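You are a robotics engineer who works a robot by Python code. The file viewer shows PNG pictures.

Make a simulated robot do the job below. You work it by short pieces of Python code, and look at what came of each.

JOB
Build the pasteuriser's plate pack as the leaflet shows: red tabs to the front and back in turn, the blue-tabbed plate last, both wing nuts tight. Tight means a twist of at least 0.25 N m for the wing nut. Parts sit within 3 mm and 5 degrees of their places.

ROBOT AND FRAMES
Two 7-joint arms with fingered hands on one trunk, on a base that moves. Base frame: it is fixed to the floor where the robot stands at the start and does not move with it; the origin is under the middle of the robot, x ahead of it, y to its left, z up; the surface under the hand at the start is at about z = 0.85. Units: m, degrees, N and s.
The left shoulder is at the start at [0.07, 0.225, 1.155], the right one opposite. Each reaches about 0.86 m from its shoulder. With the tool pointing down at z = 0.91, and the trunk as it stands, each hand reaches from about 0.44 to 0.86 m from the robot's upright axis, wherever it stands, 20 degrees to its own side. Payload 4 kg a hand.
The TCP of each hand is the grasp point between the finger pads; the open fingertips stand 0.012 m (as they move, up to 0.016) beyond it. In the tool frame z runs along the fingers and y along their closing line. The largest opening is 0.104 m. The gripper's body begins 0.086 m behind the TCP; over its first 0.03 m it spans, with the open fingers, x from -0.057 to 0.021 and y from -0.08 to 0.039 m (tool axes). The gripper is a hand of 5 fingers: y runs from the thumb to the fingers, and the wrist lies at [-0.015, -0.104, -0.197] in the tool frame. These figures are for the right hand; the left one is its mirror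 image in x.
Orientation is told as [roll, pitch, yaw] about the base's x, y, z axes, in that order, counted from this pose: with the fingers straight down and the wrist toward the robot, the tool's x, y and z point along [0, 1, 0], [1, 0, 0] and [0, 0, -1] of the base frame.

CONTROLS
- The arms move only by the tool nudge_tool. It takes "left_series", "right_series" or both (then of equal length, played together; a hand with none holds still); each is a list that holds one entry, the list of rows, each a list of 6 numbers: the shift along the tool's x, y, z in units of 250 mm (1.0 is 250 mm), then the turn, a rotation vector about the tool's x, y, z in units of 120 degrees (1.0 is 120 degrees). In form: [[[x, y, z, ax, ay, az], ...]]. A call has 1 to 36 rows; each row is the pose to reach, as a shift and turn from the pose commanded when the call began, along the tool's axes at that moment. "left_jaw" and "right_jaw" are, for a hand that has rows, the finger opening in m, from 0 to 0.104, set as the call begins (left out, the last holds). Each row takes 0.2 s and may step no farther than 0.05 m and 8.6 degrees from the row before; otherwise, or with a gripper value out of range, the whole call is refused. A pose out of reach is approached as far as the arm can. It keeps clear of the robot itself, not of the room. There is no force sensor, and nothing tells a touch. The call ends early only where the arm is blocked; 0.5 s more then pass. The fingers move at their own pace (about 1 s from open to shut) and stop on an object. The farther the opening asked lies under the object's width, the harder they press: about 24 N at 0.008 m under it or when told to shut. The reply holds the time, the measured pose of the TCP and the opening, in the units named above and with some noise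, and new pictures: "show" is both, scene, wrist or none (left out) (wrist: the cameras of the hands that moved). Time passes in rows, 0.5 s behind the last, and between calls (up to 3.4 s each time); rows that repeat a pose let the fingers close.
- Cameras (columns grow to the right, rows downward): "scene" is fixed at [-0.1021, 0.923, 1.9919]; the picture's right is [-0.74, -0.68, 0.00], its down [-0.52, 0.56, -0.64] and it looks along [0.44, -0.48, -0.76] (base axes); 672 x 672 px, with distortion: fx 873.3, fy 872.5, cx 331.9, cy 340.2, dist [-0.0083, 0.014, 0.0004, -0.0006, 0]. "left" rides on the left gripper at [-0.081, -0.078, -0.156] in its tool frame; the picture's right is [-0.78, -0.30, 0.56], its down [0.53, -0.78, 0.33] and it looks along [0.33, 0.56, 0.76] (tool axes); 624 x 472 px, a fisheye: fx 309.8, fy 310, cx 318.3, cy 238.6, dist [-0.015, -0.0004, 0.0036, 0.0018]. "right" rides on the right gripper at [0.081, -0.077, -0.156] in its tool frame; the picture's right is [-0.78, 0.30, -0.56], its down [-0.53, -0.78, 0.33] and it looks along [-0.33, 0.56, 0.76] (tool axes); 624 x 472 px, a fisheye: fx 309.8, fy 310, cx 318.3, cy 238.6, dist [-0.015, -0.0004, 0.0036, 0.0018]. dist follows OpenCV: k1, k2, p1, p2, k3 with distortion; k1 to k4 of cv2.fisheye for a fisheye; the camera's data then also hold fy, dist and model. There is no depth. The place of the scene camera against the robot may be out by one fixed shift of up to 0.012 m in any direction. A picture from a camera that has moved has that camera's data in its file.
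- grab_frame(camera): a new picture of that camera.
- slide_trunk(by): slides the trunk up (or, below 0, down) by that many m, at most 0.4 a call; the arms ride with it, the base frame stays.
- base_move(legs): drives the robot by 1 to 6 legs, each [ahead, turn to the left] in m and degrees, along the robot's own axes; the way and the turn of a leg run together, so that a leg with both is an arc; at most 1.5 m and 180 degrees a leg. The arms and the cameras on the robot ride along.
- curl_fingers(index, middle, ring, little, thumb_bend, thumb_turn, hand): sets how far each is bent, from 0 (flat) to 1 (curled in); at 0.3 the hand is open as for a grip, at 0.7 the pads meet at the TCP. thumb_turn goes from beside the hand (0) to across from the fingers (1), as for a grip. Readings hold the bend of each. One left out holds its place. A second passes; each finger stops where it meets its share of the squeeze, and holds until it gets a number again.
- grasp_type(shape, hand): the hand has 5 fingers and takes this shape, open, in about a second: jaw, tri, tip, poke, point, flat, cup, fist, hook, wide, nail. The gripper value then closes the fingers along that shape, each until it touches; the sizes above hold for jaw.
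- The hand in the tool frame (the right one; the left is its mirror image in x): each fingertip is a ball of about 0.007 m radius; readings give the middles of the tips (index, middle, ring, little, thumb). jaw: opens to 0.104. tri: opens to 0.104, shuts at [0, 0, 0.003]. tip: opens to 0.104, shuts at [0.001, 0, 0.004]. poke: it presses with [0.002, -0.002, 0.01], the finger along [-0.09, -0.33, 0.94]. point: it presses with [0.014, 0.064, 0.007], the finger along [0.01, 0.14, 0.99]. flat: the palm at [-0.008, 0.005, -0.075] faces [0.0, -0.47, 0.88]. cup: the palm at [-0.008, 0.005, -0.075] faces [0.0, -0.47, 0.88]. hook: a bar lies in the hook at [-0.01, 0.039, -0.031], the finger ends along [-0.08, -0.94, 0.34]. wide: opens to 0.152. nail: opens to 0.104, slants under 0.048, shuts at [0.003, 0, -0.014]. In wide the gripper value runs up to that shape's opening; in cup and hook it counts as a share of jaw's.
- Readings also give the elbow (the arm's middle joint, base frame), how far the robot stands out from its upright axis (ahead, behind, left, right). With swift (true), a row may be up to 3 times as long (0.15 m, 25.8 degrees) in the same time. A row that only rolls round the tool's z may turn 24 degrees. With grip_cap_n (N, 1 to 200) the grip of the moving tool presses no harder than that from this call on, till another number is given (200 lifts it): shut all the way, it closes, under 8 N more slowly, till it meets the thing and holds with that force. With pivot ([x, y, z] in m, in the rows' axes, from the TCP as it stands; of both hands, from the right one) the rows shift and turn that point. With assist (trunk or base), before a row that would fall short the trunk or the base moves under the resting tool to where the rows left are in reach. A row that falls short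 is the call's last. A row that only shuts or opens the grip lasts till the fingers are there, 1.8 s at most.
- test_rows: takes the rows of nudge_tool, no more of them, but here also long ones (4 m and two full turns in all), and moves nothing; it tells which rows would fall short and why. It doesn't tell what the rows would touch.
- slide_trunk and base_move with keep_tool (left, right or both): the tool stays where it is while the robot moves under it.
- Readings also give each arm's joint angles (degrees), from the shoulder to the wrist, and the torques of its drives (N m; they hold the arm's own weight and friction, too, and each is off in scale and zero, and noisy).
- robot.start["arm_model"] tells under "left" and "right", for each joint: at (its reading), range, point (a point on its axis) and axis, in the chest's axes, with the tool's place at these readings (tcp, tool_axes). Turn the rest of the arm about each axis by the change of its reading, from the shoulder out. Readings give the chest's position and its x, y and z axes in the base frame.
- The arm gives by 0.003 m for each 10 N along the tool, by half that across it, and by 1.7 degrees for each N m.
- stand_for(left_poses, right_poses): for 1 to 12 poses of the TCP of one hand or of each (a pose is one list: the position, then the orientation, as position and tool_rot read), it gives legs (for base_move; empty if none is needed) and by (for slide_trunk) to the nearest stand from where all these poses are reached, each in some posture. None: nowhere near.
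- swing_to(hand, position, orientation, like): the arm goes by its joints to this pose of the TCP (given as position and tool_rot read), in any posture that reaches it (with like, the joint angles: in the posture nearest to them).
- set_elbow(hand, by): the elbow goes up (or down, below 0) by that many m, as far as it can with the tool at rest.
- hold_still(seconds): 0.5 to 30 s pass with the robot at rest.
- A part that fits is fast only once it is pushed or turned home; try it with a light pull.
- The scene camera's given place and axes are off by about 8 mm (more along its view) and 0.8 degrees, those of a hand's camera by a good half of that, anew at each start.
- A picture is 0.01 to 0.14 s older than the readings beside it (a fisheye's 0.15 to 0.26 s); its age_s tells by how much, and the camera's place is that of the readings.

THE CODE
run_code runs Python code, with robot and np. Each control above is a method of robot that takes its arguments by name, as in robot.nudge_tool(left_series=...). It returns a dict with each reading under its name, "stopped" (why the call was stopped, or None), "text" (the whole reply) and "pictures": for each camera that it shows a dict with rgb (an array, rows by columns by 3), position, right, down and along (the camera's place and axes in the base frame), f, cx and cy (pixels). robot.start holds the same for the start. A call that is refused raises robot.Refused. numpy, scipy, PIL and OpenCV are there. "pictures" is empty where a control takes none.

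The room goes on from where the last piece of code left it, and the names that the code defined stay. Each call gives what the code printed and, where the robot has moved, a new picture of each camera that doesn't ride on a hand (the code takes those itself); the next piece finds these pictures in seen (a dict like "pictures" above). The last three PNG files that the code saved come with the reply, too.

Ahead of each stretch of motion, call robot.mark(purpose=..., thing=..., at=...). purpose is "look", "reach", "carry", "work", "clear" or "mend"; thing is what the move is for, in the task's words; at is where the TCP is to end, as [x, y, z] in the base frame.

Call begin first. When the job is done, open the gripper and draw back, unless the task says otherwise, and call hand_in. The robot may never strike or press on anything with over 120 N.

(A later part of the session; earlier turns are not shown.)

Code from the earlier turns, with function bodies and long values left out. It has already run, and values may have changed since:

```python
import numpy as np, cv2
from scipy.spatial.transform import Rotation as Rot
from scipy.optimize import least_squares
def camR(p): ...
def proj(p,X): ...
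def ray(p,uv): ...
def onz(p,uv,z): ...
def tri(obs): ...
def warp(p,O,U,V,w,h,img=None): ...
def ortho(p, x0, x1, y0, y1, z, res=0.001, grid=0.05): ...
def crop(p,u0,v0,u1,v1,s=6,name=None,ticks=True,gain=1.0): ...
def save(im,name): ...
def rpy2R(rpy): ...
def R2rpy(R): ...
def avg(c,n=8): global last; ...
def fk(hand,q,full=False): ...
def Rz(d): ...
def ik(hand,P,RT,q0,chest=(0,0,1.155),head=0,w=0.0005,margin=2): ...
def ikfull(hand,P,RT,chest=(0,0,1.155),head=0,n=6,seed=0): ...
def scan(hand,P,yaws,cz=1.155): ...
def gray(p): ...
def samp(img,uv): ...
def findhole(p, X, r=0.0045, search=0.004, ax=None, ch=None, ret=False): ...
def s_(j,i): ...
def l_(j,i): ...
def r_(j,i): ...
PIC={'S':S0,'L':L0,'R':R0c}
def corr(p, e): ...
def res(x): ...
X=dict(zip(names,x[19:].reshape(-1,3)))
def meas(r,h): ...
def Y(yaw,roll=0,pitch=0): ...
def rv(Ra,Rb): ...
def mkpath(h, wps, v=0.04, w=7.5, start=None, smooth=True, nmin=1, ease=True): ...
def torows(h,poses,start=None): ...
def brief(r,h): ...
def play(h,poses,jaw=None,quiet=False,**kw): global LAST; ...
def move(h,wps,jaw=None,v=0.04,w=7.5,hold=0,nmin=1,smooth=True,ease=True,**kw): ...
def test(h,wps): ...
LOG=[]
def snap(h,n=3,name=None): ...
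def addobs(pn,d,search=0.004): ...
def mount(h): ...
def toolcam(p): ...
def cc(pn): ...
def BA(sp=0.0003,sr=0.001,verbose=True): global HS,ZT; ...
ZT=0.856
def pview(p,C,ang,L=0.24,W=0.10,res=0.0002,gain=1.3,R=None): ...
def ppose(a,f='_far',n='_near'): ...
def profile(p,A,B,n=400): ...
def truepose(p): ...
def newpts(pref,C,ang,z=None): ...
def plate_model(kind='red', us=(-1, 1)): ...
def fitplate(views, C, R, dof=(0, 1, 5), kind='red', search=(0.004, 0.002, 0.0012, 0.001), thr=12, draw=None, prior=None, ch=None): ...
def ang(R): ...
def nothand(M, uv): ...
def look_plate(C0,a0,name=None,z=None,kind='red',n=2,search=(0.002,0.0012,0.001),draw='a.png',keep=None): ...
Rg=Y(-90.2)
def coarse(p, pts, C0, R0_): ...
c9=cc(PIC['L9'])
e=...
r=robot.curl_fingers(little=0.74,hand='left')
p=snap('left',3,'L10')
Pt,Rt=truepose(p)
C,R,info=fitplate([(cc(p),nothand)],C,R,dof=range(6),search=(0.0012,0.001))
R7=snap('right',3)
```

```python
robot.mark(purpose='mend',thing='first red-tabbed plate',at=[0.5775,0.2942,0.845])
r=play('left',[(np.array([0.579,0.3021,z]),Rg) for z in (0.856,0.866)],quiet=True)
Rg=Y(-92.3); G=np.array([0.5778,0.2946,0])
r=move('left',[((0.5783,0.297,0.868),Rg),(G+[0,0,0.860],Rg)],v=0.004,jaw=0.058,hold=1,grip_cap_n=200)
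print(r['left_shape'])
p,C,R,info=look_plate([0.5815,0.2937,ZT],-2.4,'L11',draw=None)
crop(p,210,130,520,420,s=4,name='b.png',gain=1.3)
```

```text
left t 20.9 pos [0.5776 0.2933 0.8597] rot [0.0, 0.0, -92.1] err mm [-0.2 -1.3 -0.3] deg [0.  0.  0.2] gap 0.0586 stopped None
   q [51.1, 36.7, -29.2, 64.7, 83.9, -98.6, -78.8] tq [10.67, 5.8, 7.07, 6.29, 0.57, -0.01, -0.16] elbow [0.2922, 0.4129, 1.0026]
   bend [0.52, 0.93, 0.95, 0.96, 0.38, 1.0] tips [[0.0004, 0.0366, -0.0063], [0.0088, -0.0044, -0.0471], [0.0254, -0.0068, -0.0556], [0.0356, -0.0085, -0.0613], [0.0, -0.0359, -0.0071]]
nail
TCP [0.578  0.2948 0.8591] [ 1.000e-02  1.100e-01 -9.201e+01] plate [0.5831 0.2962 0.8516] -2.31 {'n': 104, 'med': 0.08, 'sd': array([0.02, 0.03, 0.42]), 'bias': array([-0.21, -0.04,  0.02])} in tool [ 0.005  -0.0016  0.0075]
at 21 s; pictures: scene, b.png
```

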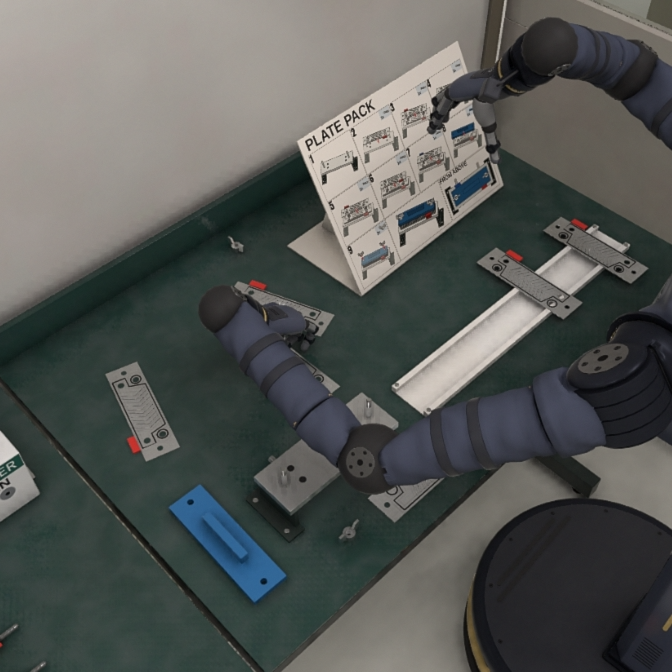

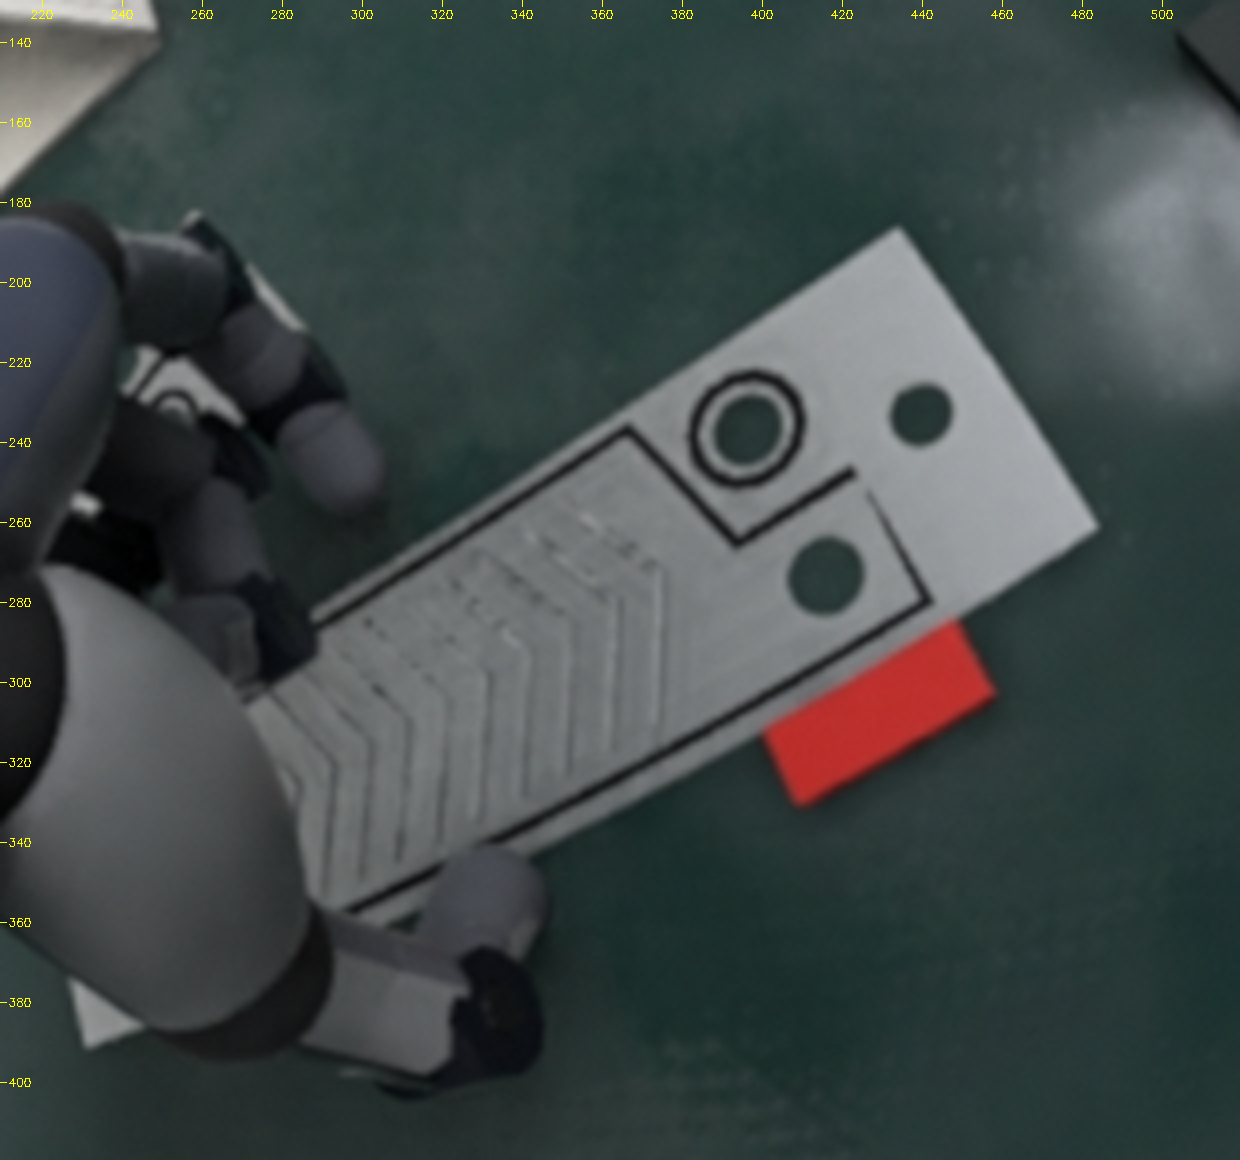

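```python
def inhand(p,C0=(0.004,0,-0.0056),R0_=None,kind='red',flip=False,draw=None,search=(0.002,0.0012),keep=None):
    tc=toolcam(p); R0_=np.diag([1.,-1,-1]) if R0_ is None else R0_
    if flip: R0_=R0_@Rz(180)
    C,R,info=fitplate([(tc,keep or nothand)],C0,R0_,search=search,kind=kind)
    C,R,info=fitplate([(tc,keep or nothand)],C,R,dof=range(6),search=(0.0012,0.001,0.001),draw=draw,kind=kind)
    e=Rot.from_matrix(R@(np.diag([1.,-1,-1])@(Rz(180) if flip else np.eye(3))).T).as_rotvec(degrees=True)
    print('in hand',(C*1000).round(2),'tilt',e.round(2),info); return C,R,info
G=np.array([0.579,0.2958,0])
r=play('left',[(G+[0,0,z],Rg) for z in (0.855,0.851,0.848)])
r=play('left',[(G+[0,0,z],Rg) for z in (0.845,0.843,0.8425,0.8425)],jaw=0.0,grip_cap_n=6)
p=snap('left',2); inhand(p)
r=play('left',[(G+[0,0,z],Rg) for z in (0.8425,)],jaw=0.0,grip_cap_n=16)
p=snap('left',3); C,R,info=inhand(p)
crop(p,260,210,400,400,s=6,name='b.png',gain=1.6)
```

```text
left t 22.0 pos [0.5787 0.2965 0.8526] rot [0.2, 0.3, -92.0] err mm [-0.3  0.7  4.6] deg [ 0.29 -0.21  0.3 ] gap 0.058 stopped None
   q [50.8, 36.3, -29.4, 63.4, 83.5, -97.8, -80.1] tq [8.12, 4.46, 4.49, 4.78, 0.22, 0.09, -0.24] elbow [0.293, 0.4146, 0.9998]
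   bend [0.52, 0.93, 0.95, 0.96, 0.38, 1.0] tips [[0.0004, 0.0366, -0.0063], [0.0088, -0.0044, -0.0471], [0.0254, -0.0068, -0.0556], [0.0356, -0.0085, -0.0613], [0.0, -0.0359, -0.0071]]
left t 23.3 pos [0.5786 0.2949 0.8449] rot [0.1, 0.2, -92.1] err mm [-0.4 -0.9  2.4] deg [ 0.2  -0.11  0.2 ] gap 0.0492 stopped None
   q [50.4, 36.1, -29.5, 62.9, 83.3, -97.3, -80.8] tq [8.25, 6.44, 5.03, 5.07, 0.12, 0.12, -0.21] elbow [0.2952, 0.4117, 0.9986]
   bend [0.59, 0.97, 0.99, 1.0, 0.38, 1.0] tips [[-0.0012, 0.032, -0.0136], [0.0096, -0.0029, -0.0523], [0.0245, -0.0071, -0.0609], [0.0361, -0.0082, -0.0667], [-0.001, -0.0316, -0.0132]]
in hand [ 2.98  0.46 -6.07] tilt [-0.42 -0.09 -0.52] {'n': 94, 'med': 0.07, 'sd': array([0.02, 0.12, 0.24, 1.52, 1.61, 0.73]), 'bias': array([-0.07, -0.09, -0.03])}
left t 24.0 pos [0.5786 0.295  0.8448] rot [0.1, 0.2, -92.1] err mm [-0.4 -0.8  2.3] deg [ 0.2  -0.11  0.2 ] gap 0.049 stopped None
   q [50.4, 36.1, -29.5, 62.9, 83.3, -97.3, -80.8] tq [7.89, 6.57, 5.1, 5.46, 0.15, 0.18, -0.22] elbow [0.2952, 0.4117, 0.9986]
   bend [0.59, 0.98, 1.0, 1.0, 0.38, 1.0] tips [[-0.0012, 0.032, -0.0136], [0.0099, -0.0032, -0.0548], [0.0246, -0.0059, -0.0617], [0.0368, -0.0075, -0.0686], [-0.0014, -0.0321, -0.0137]]
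in hand [ 3.    0.46 -6.33] tilt [-0.41 -0.12 -0.46] {'n': 94, 'med': 0.08, 'sd': array([0.02, 0.13, 0.27, 1.72, 1.74, 0.77]), 'bias': array([-0.09, -0.09, -0.  ])}
at 24 s; pictures: scene, b.png
```

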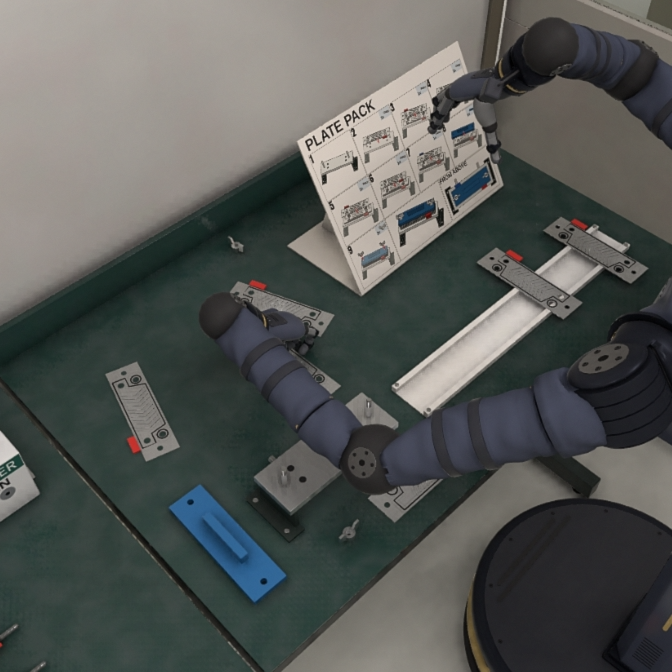

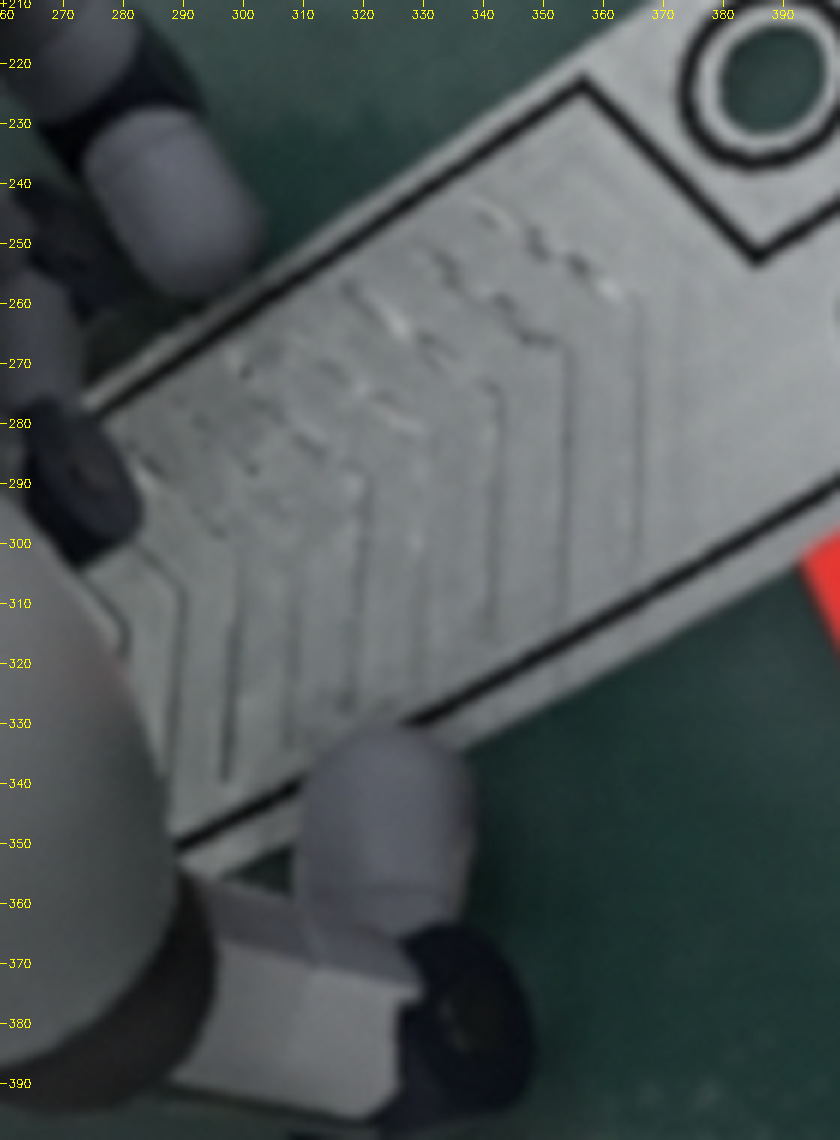

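```python
robot.mark(purpose='carry',thing='first red-tabbed plate',at=[0.579,0.2958,0.858])
r=play('left',[(G+[0,0,z],Rg) for z in (0.846,0.850,0.854,0.857,0.857)])
p=snap('left',3)
def anytilt(p,C0=(0.003,0.0005,-0.006),tilts=(0,-4,4,-8,8),flip=False,kind='red'):
    tc=toolcam(p); best=None
    for t in tilts:
        R0_=Rot.from_euler('y',t,degrees=True).as_matrix()@np.diag([1.,-1,-1])@(Rz(180) if flip else np.eye(3))
        try: C,R,info=fitplate([(tc,nothand)],C0,R0_,dof=(0,1,4,5),search=(0.002,0.0012),kind=kind)
        except Exception as ex: continue
        sc=info['n']/(1+(info['med']/0.15)**2)
        if best is None or sc>best[0]: best=(sc,C,R)
    return inhand(p,best[1],best[2]@(Rz(180) if flip else np.eye(3)),flip=flip,search=(0.0012,),kind=kind,draw='a.png')
C,R,info=anytilt(p)
crop(p,260,210,400,400,s=6,name='b.png',gain=1.6)
```

```text
left t 25.2 pos [0.579  0.2964 0.8577] rot [0.1, 0.1, -92.2] err mm [0.  0.6 0.7] deg [ 0.1 -0.1  0.1] gap 0.0497 stopped None
   q [51.2, 36.4, -29.2, 63.8, 83.6, -98.5, -79.5] tq [10.68, 7.11, 7.5, 6.92, 0.65, -0.03, -0.06] elbow [0.2905, 0.4108, 0.9998]
   bend [0.59, 1.0, 1.0, 1.0, 0.38, 1.0] tips [[-0.0012, 0.032, -0.0136], [0.0099, -0.0018, -0.0585], [0.0266, -0.0036, -0.065], [0.0367, -0.006, -0.07], [0.0005, -0.0311, -0.0133]]
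in hand [ 3.98  0.14 -5.02] tilt [-1.27  3.65  0.54] {'n': 95, 'med': 0.06, 'sd': array([0.02, 0.12, 0.28, 1.83, 1.58, 0.71]), 'bias': array([ 0.06, -0.01,  0.06])}
at 25 s; pictures: scene, a.png, b.png
```

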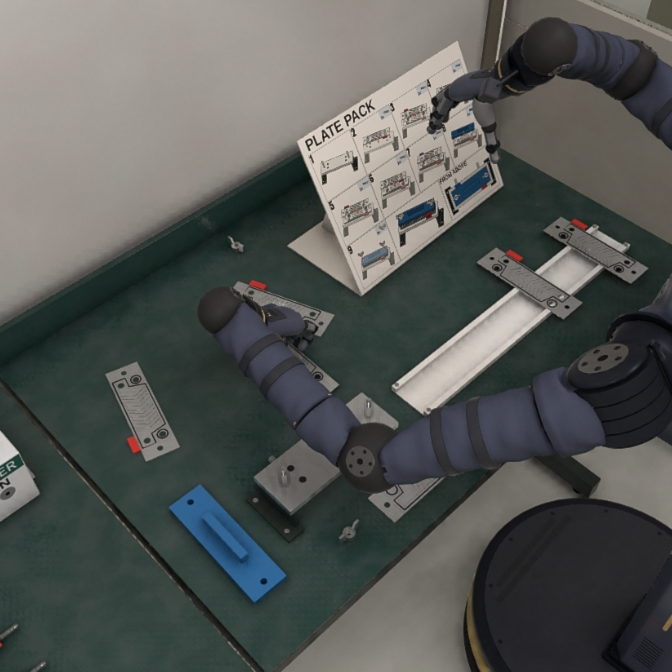

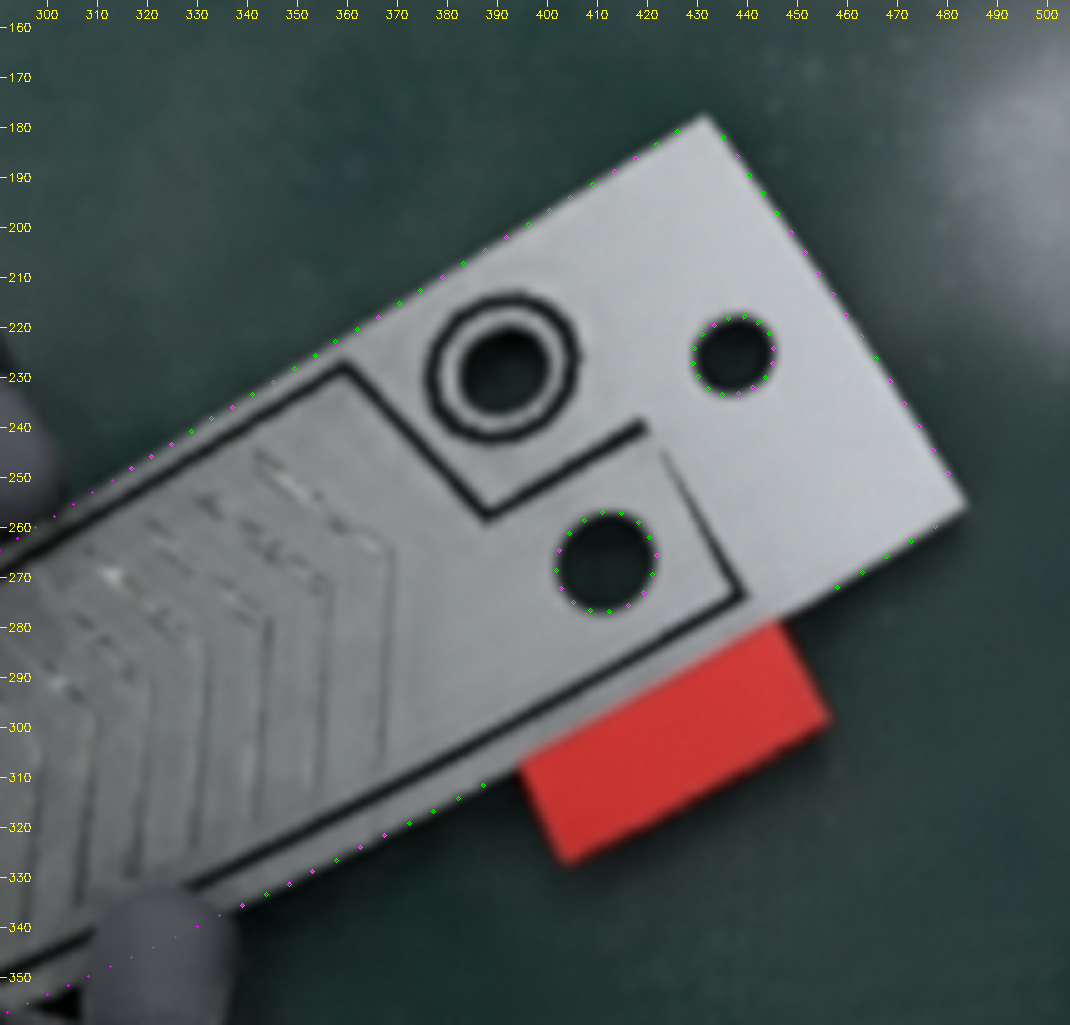

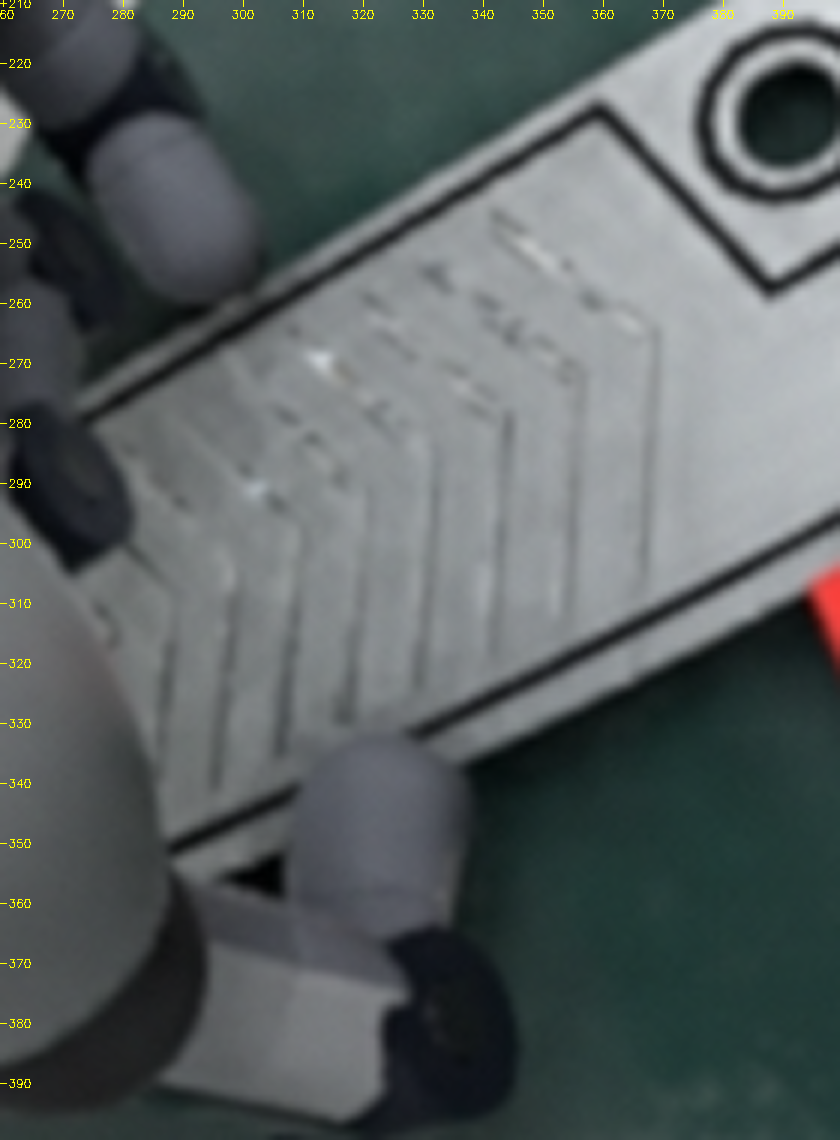

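```python
r=robot.hold_still(seconds=0.8); LAST=r; LOG.append(r); brief(r,'left')
p=snap('left',3); C,R,info=anytilt(p)
```

```text
left t 26.0 pos [0.5789 0.2966 0.8576] rot [0.1, 0.1, -92.2] err mm [-0.1  0.8  0.6] deg [ 0.1 -0.1  0.1] gap 0.0497 stopped None
   q [51.2, 36.4, -29.2, 63.8, 83.6, -98.5, -79.5] tq [10.38, 6.3, 7.23, 6.82, 0.64, 0.05, -0.11] elbow [0.2942, 0.4136, 0.9985]
   bend [0.59, 1.0, 1.0, 1.0, 0.38, 1.0] tips [[-0.0012, 0.032, -0.0136], [0.0099, -0.0018, -0.0585], [0.0266, -0.0036, -0.065], [0.0367, -0.006, -0.07], [0.0005, -0.0311, -0.0133]]
in hand [ 4.07 -0.08 -5.46] tilt [-1.06  3.75  0.72] {'n': 94, 'med': 0.07, 'sd': array([0.02, 0.11, 0.25, 1.84, 1.64, 0.76]), 'bias': array([ 0.02, -0.02,  0.11])}
at 26 s; pictures: scene, a.png
```

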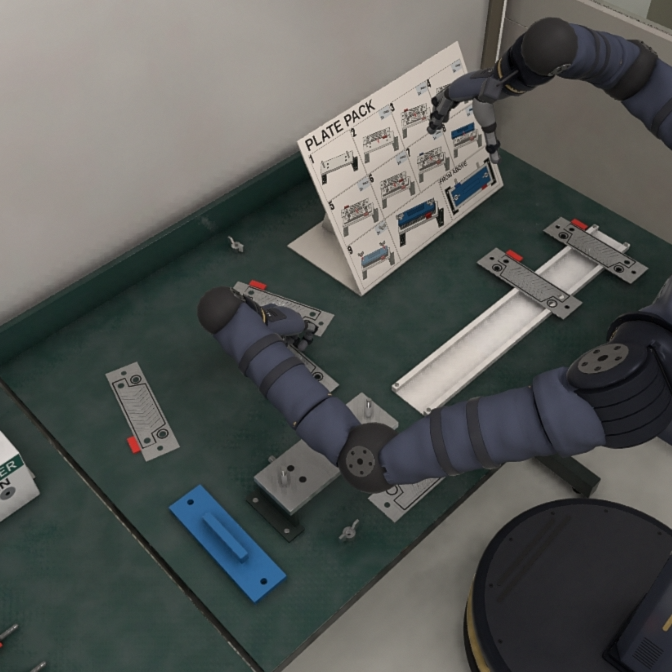

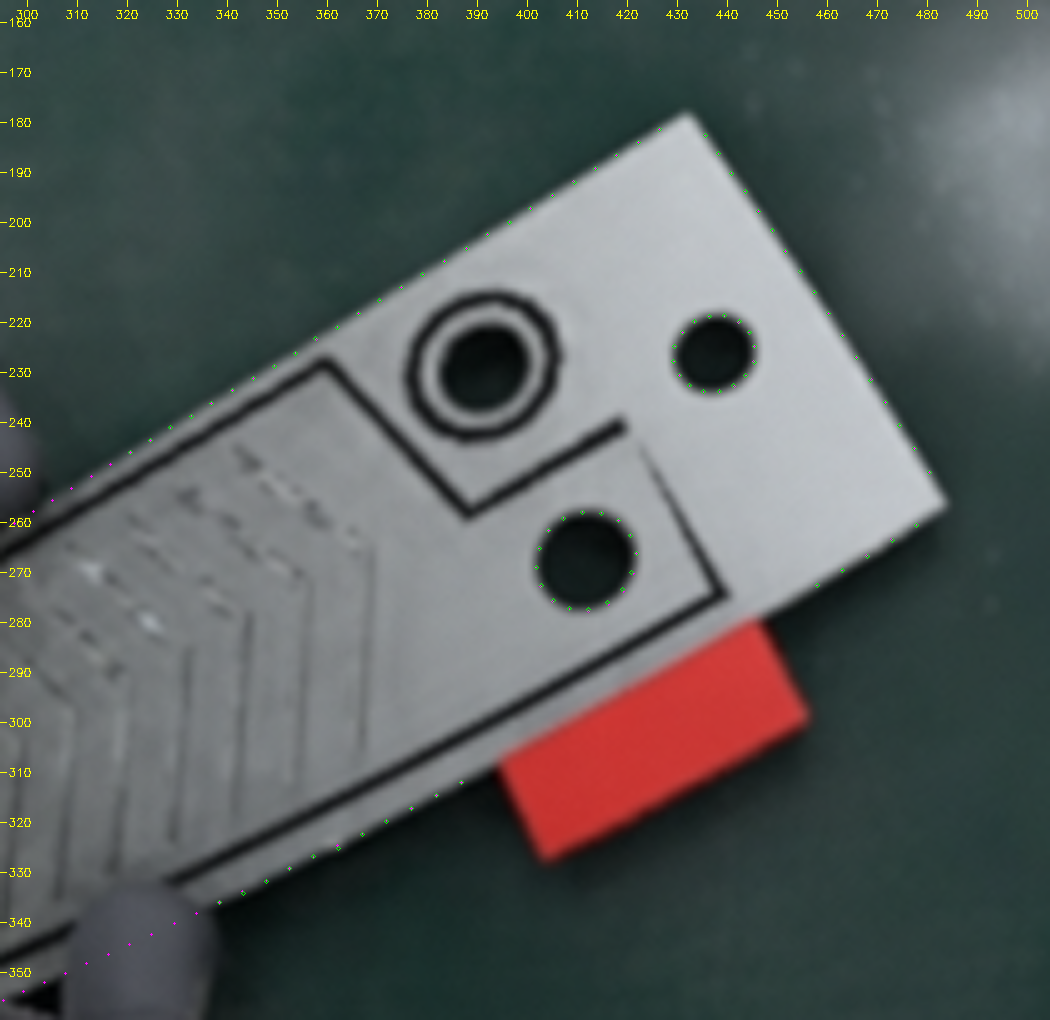

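```python
def framepose():
    C=(X['fr_lb']+X['fr_lf']+X['fr_rb']+X['fr_rf'])/4; d=X['fr_lb']+X['fr_lf']-X['fr_rb']-X['fr_rf']
    return C,np.degrees(np.arctan2(d[1],d[0]))
FC,FA=framepose(); print(FC,FA)
S3=snap('scene',8,'S3')
save(np.vstack([pview(cc('L'),FC,FA,L=0.28,W=0.11,res=0.0002,gain=1.5),pview(cc('S3'),FC,FA,L=0.28,W=0.11,res=0.0002)]),'a.png')
def stud(k,h=0.04): return FC+Rz(FA)@[k*0.085,0,h]
ims=[]
for pn,k,box,s in [('L1',-1,(500,0,550,60),10),('S3',-1,(355,392,385,428),16),('S3',1,(268,458,298,494),16)]:
    im=crop(PIC[pn],*box,s=s,gain=1.2)
    for hh in (0,0.03,0.035,0.04,0.045):
        uv=proj(cc(pn),stud(k,hh))[0]; cv2.circle(im,(int((uv[0]-box[0]+.5)*s),int((uv[1]-box[1]+.5)*s)),2,(255,0,0),-1)
    ims.append(im[:576])
save(np.hstack(ims),'b.png')
```

```text
[0.38779481 0.40253903 0.91037874] 86.20437174201018
at 26 s; pictures: a.png, b.png
```

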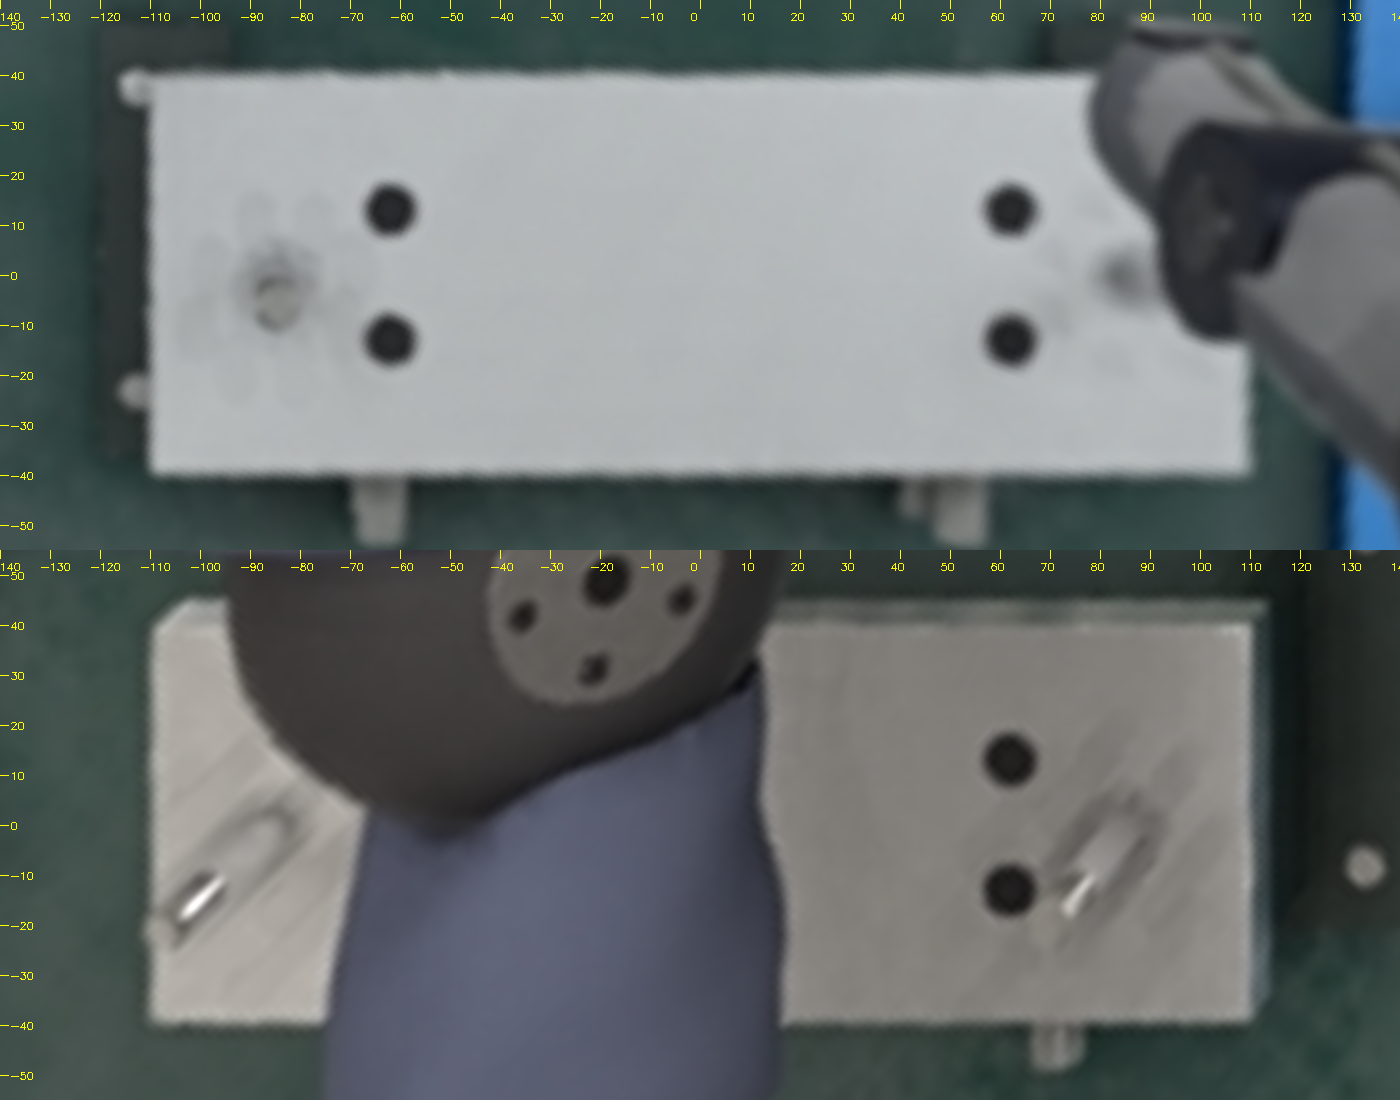

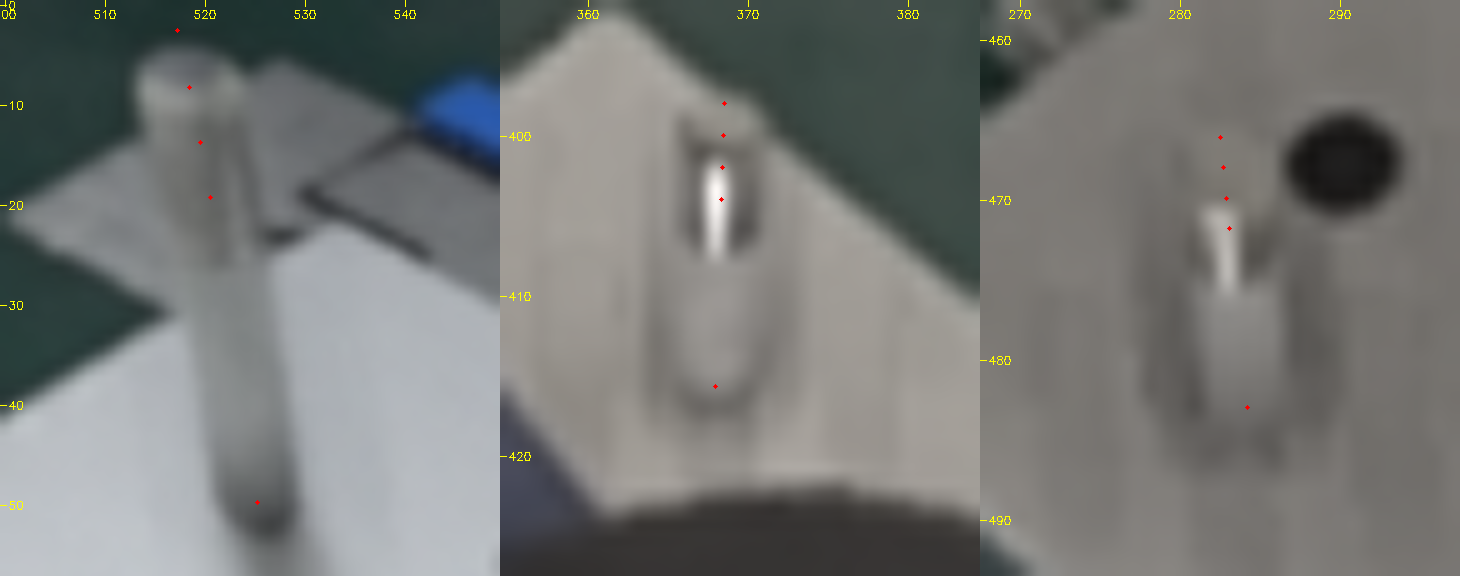

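```python
def tcp_for(Cp,Rp,Ch,Rh):
    Rt=Rp@Rh.T; return np.array(Cp,float)-Rt@Ch,Rt
Ch,Rh=C.copy(),R.copy()
RF=Rz(FA); back=RF@[0,-1,0]
Ph,Rh_t=tcp_for(FC+back*0.026+[0,0,0.060],RF,Ch,Rh); print(Ph,R2rpy(Rh_t))
wps=[((0.579,0.296,0.90),Y(-92.3)),((0.565,0.305,0.965),Y(-85)),((0.50,0.36,0.99),Y(-45)),(Ph+[0.012,0,0.012],Rz(-6)@Rh_t),(Ph,Rh_t)]
print(test('left',wps))
robot.mark(purpose='carry',thing='first red-tabbed plate',at=[float(a) for a in Ph])
r=move('left',wps,v=0.022,w=6,hold=1)
p=snap('left',3,'H1')
crop(p,200,120,600,460,s=3,name='b.png',gain=1.2)
```

```text
[0.41347618 0.39640499 0.96519247] [-3.74819226  1.08058026 -3.11481247]
every row is in reach
left fingertips at the last pose, as now bent (base frame): [[0.445, 0.394, 0.978], [0.413, 0.409, 1.023], [0.412, 0.426, 1.029], [0.411, 0.438, 1.033], [0.382, 0.399, 0.979]]
left t 30.6 pos [0.4128 0.3972 0.9654] rot [-3.6, 1.2, -3.1] err mm [-0.7  0.8  0.2] deg [0.15 0.11 0.01] gap 0.0501 stopped None
   q [-9.9, 61.6, 30.6, 127.8, 67.7, -86.4, 19.9] tq [2.9, 15.86, 8.24, 3.5, -0.05, 0.62, -0.12] elbow [0.0601, 0.5207, 1.0058]
   bend [0.59, 1.0, 1.0, 1.0, 0.38, 1.0] tips [[-0.0011, 0.0302, -0.0126], [0.0092, -0.0014, -0.0587], [0.0266, -0.0036, -0.065], [0.0367, -0.006, -0.07], [0.0005, -0.0311, -0.0133]]
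at 31 s; pictures: scene, b.png
```

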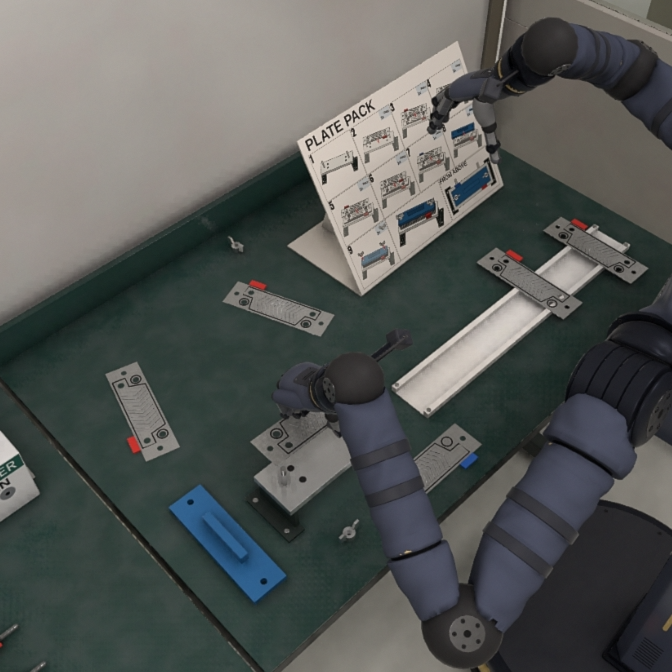

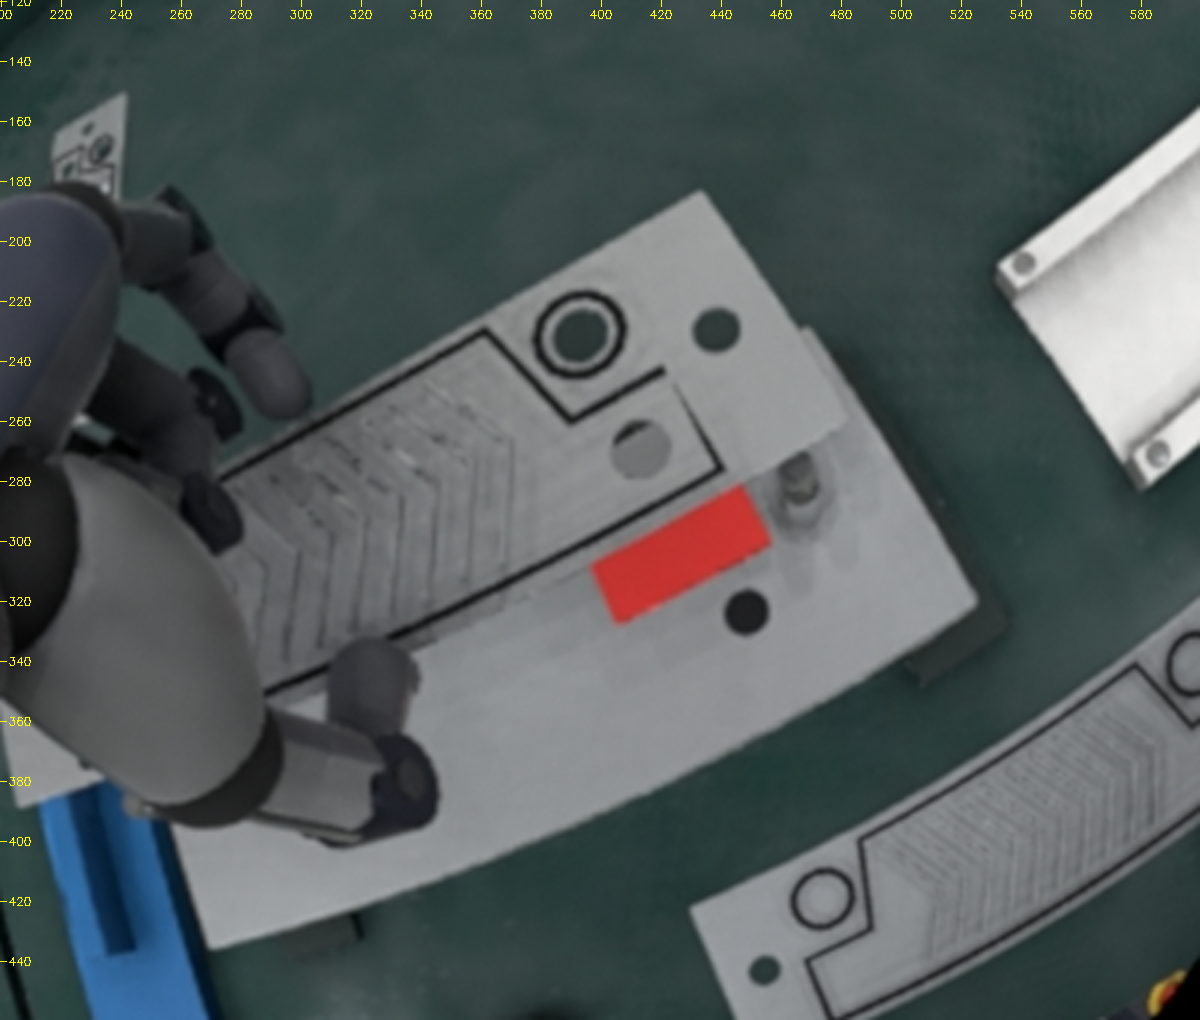

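```python
lib8 = r'''
def plate_model(kind='red'):
    M=[]
    if kind=='frame':
        for u in np.arange(-0.107,0.108,0.003): M.append(([u,0.04,0],[0,1,0],0)); M.append(([u,-0.04,0],[0,-1,0],0))
        for v in np.arange(-0.036,0.037,0.003): M.append(([-0.11,v,0],[-1,0,0],0)); M.append(([0.11,v,0],[1,0,0],0))
        hs=[(a,b,0.005,1) for a in(-0.062,0.062) for b in(-0.013,0.013)]
    else:
        for u in np.arange(-0.094,0.095,0.003):
            if not(-0.079<u<-0.041) or kind=='press': M.append(([u,0.028,0],[0,1,0],0))
            M.append(([u,-0.028,0],[0,-1,0],0))
        for v in np.arange(-0.024,0.025,0.003): M.append(([-0.098,v,0],[-1,0,0],0)); M.append(([0.098,v,0],[1,0,0],0))
        hs=[(-0.085,0,0.0045,1),(0.085,0,0.0045,1)]+([(a,b,0.0055,2) for a in(-0.062,0.062) for b in(-0.013,0.013)] if kind=='red' else [])
    for a,b,r,k in hs:
        for t in np.linspace(0,2*np.pi,16,endpoint=False):
            if kind=='red' and k==2 and b<0: continue
            M.append(([a+r*np.cos(t),b+r*np.sin(t),0],[-np.cos(t),-np.sin(t),0],k))
    return np.array([m[0] for m in M]),np.array([m[1] for m in M],float),np.array([m[2] for m in M])
from matplotlib.path import Path as _Path
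'''
try:
    exec(lib8)
except Exception as ex: print(ex); exec(lib8.replace('from matplotlib.path import Path as _Path',''))
def inpoly(uv,poly):
    poly=np.array(poly,np.float32); return np.array([cv2.pointPolygonTest(poly,(float(a),float(b)),False)>0 for a,b in uv])
HANDP=[(0,0),(60,0),(170,175),(262,178),(300,222),(310,250),(304,264),(290,275),(290,300),(300,325),(330,326),(345,340),(352,380),(345,400),(318,408),(290,398),(262,400),(238,394),(198,356),(180,410),(150,472),(0,472)]
def nothand2(M,uv): return ~inpoly(uv,HANDP)
def outline(p,C,R,m=0.003):
    e=[]; 
    for a,b in [((-.098-m,-.028-m),(.098+m,-.028-m)),((.098+m,-.028-m),(.098+m,.028+m)),((.098+m,.028+m),(-.045+m,.028+m)),((-.045+m,.04+m),(-.075-m,.04+m)),((-.075-m,.028+m),(-.098-m,.028+m)),((-.098-m,.028+m),(-.098-m,-.028-m))]:
        e+=list(np.linspace([*a,0],[*b,0],12))
    return proj(p,C+np.array(e)@R.T)
H1=PIC['H1']; ch=cc(H1); Pt,Rt=truepose(H1); Cp,Rp=Pt+Rt@Ch,Rt@Rh
ol=outline(ch,Cp,Rp,0.005)
Cf,Rf,info=fitplate([(ch,lambda M,uv: nothand2(M,uv)&~inpoly(uv,ol))],FC,RF,kind='frame',search=(0.003,0.002,0.0012),draw='a.png'); print(Cf-FC,ang(Rf)-FA,info)
Cf,Rf,info=fitplate([(ch,lambda M,uv: nothand2(M,uv)&~inpoly(uv,ol))],Cf,Rf,kind='frame',dof=range(6),search=(0.0012,0.001)); print(Cf-FC,Rot.from_matrix(Rf@RF.T).as_rotvec(degrees=True),info)
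C,R,info=fitplate([(ch,nothand2)],Cp,Rp,dof=(0,1,2,3,4,5),search=(0.002,0.0012,0.001),draw='b.png',thr=8); print(RF.T@(C-FC),Rot.from_matrix(RF.T@R).as_rotvec(degrees=True),info)
print('in hand',Rt.T@(C-Pt),Ch,Rot.from_matrix(Rt.T@R@Rh.T).as_rotvec(degrees=True))
S4=snap('scene',6,'S4'); crop(S4,240,400,340,500,s=10,name='c.png',gain=1.3)
```

```text
No module named 'matplotlib'
[-0.00287472  0.00020872  0.        ] 1.392063867392764 {'n': 106, 'med': 0.14, 'sd': array([0.07, 0.06, 0.41]), 'bias': array([-0.53, -0.19,  0.  ])}
[-0.00248546 -0.00019021  0.00328815] [3.92541179 0.44594254 1.46234639] {'n': 103, 'med': 0.08, 'sd': array([ 0.3 ,  0.16,  3.04, 17.45,  9.76,  0.67]), 'bias': array([-0.04, -0.11,  0.  ])}
[ 0.00060159 -0.02583906  0.05903178] [ 0.143088   -3.0152474   0.23391103] {'n': 94, 'med': 0.1, 'sd': array([0.09, 0.03, 0.17, 1.48, 2.59, 0.55]), 'bias': array([-0.05,  0.07, -0.11])}
in hand [ 0.00404505 -0.00033688 -0.00549826] [ 4.07213457e-03 -7.63806527e-05 -5.46363582e-03] [ 0.06925918  2.88341748 -0.19235086]
at 31 s; pictures: a.png, b.png, c.png
```

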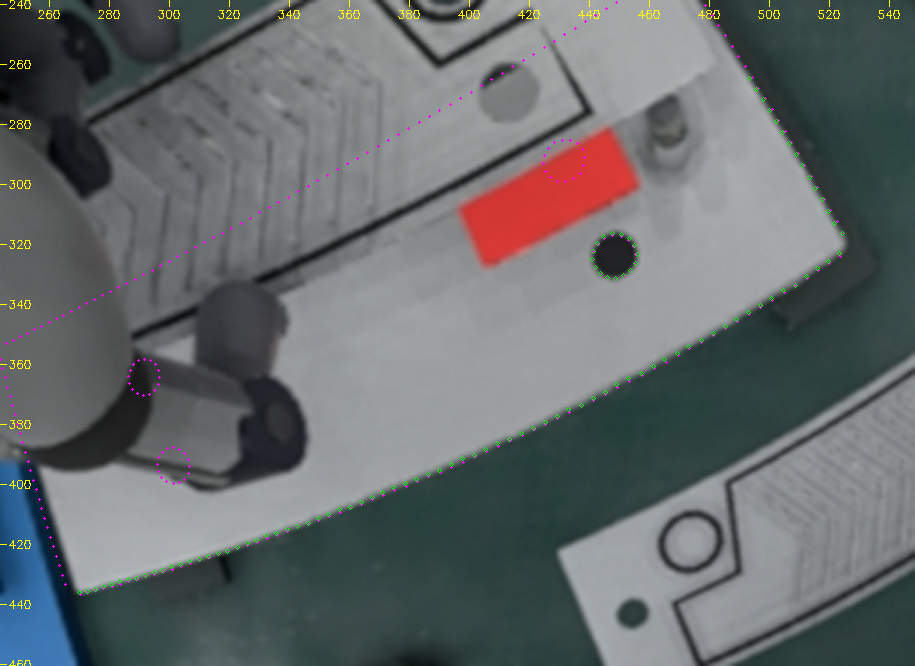

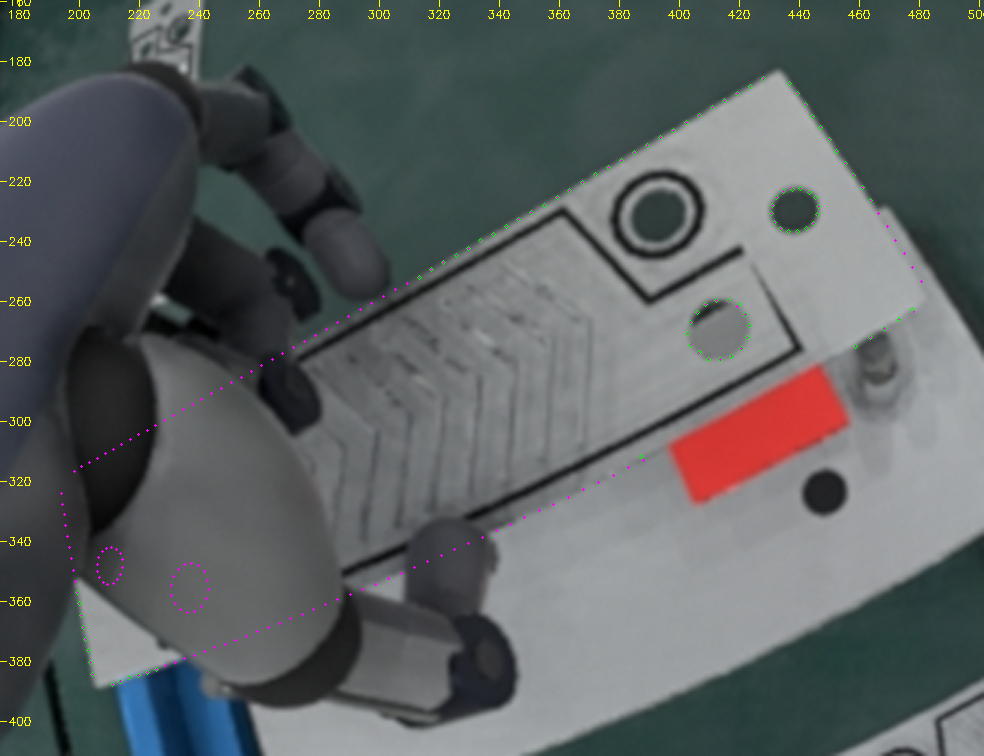

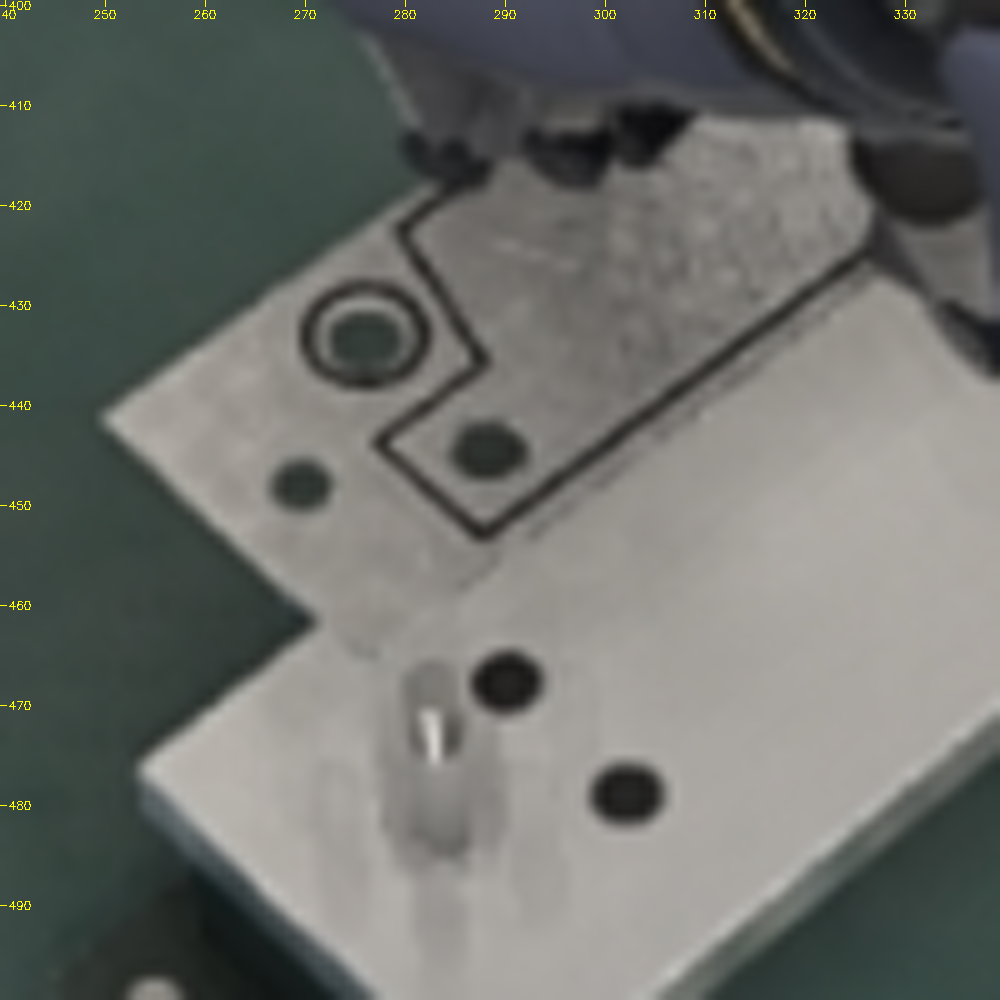

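```python
print(H1['age_s'],S4['age_s'],len(mkpath('left',wps,0.022,6,start=(G+[0,0,0.857],Rg))))
Ch,Rh=Rt.T@(C-Pt),Rt.T@R
cs=cc(S4)
def rel(Cw,Rw):
    a=RF.T@(Cw+Rw@[-.085,0,0]-stud(-1,0.042)); b=RF.T@(Cw+Rw@[.085,0,0]-stud(1,0.042))
    return f'right hole-tip {(a*1000).round(2)} left hole-tip {(b*1000).round(2)} rot {Rot.from_matrix(RF.T@Rw).as_rotvec(degrees=True).round(2)}'
print(rel(C,R))
for pt,rad in [([.085,0,0],0.0045),([.062,.013,0],0.0055)]:
    W=C+R@pt; uv,rr,con,Cc,e=findhole(cs,W,r=rad,search=0.004,ax=(R[:,0],R[:,1])); print(pt,RF.T@(Cc-W)*1000,rr,con,e)
for n in ['fr_lb','fr_lf','F_r','C_near']:
    uv,rr,con,Cc,e=findhole(cs,X[n],r=0.005,search=0.003); print('scene',n,((Cc-X[n])*1000).round(2))
for n in ['fr_rf','F_l','C_near']:
    uv,rr,con,Cc,e=findhole(ch,X[n],r=0.0047,search=0.008); print('hand',n,((Cc-X[n])*1000).round(2))
```

```text
0.251 0.037 21
right hole-tip [  0.72 -26.18  12.56] left hole-tip [  0.48 -25.5   21.5 ] rot [ 0.14 -3.02  0.23]
[0.085, 0, 0] [-3.17442289e-02  5.18057659e-01 -3.21267027e-04] 0.0042698834229972695 65.65616 7.691137217620244e-05
[0.062, 0.013, 0] [-0.02147398  0.73178673  0.0007769 ] 0.005085234871668922 60.45203 8.960097145995112e-05
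scene fr_lb [-0.01 -0.08  0.  ]
scene fr_lf [-0.02 -0.03  0.  ]
scene F_r [0.15 0.1  0.  ]
scene C_near [-0.13  0.04  0.  ]
hand fr_rf [-1.06 -0.5   0.  ]
hand F_l [-1.26 -3.08  0.  ]
hand C_near [-1.97  8.77  0.  ]
at 31 s; pictures: none, as the robot has not moved
```

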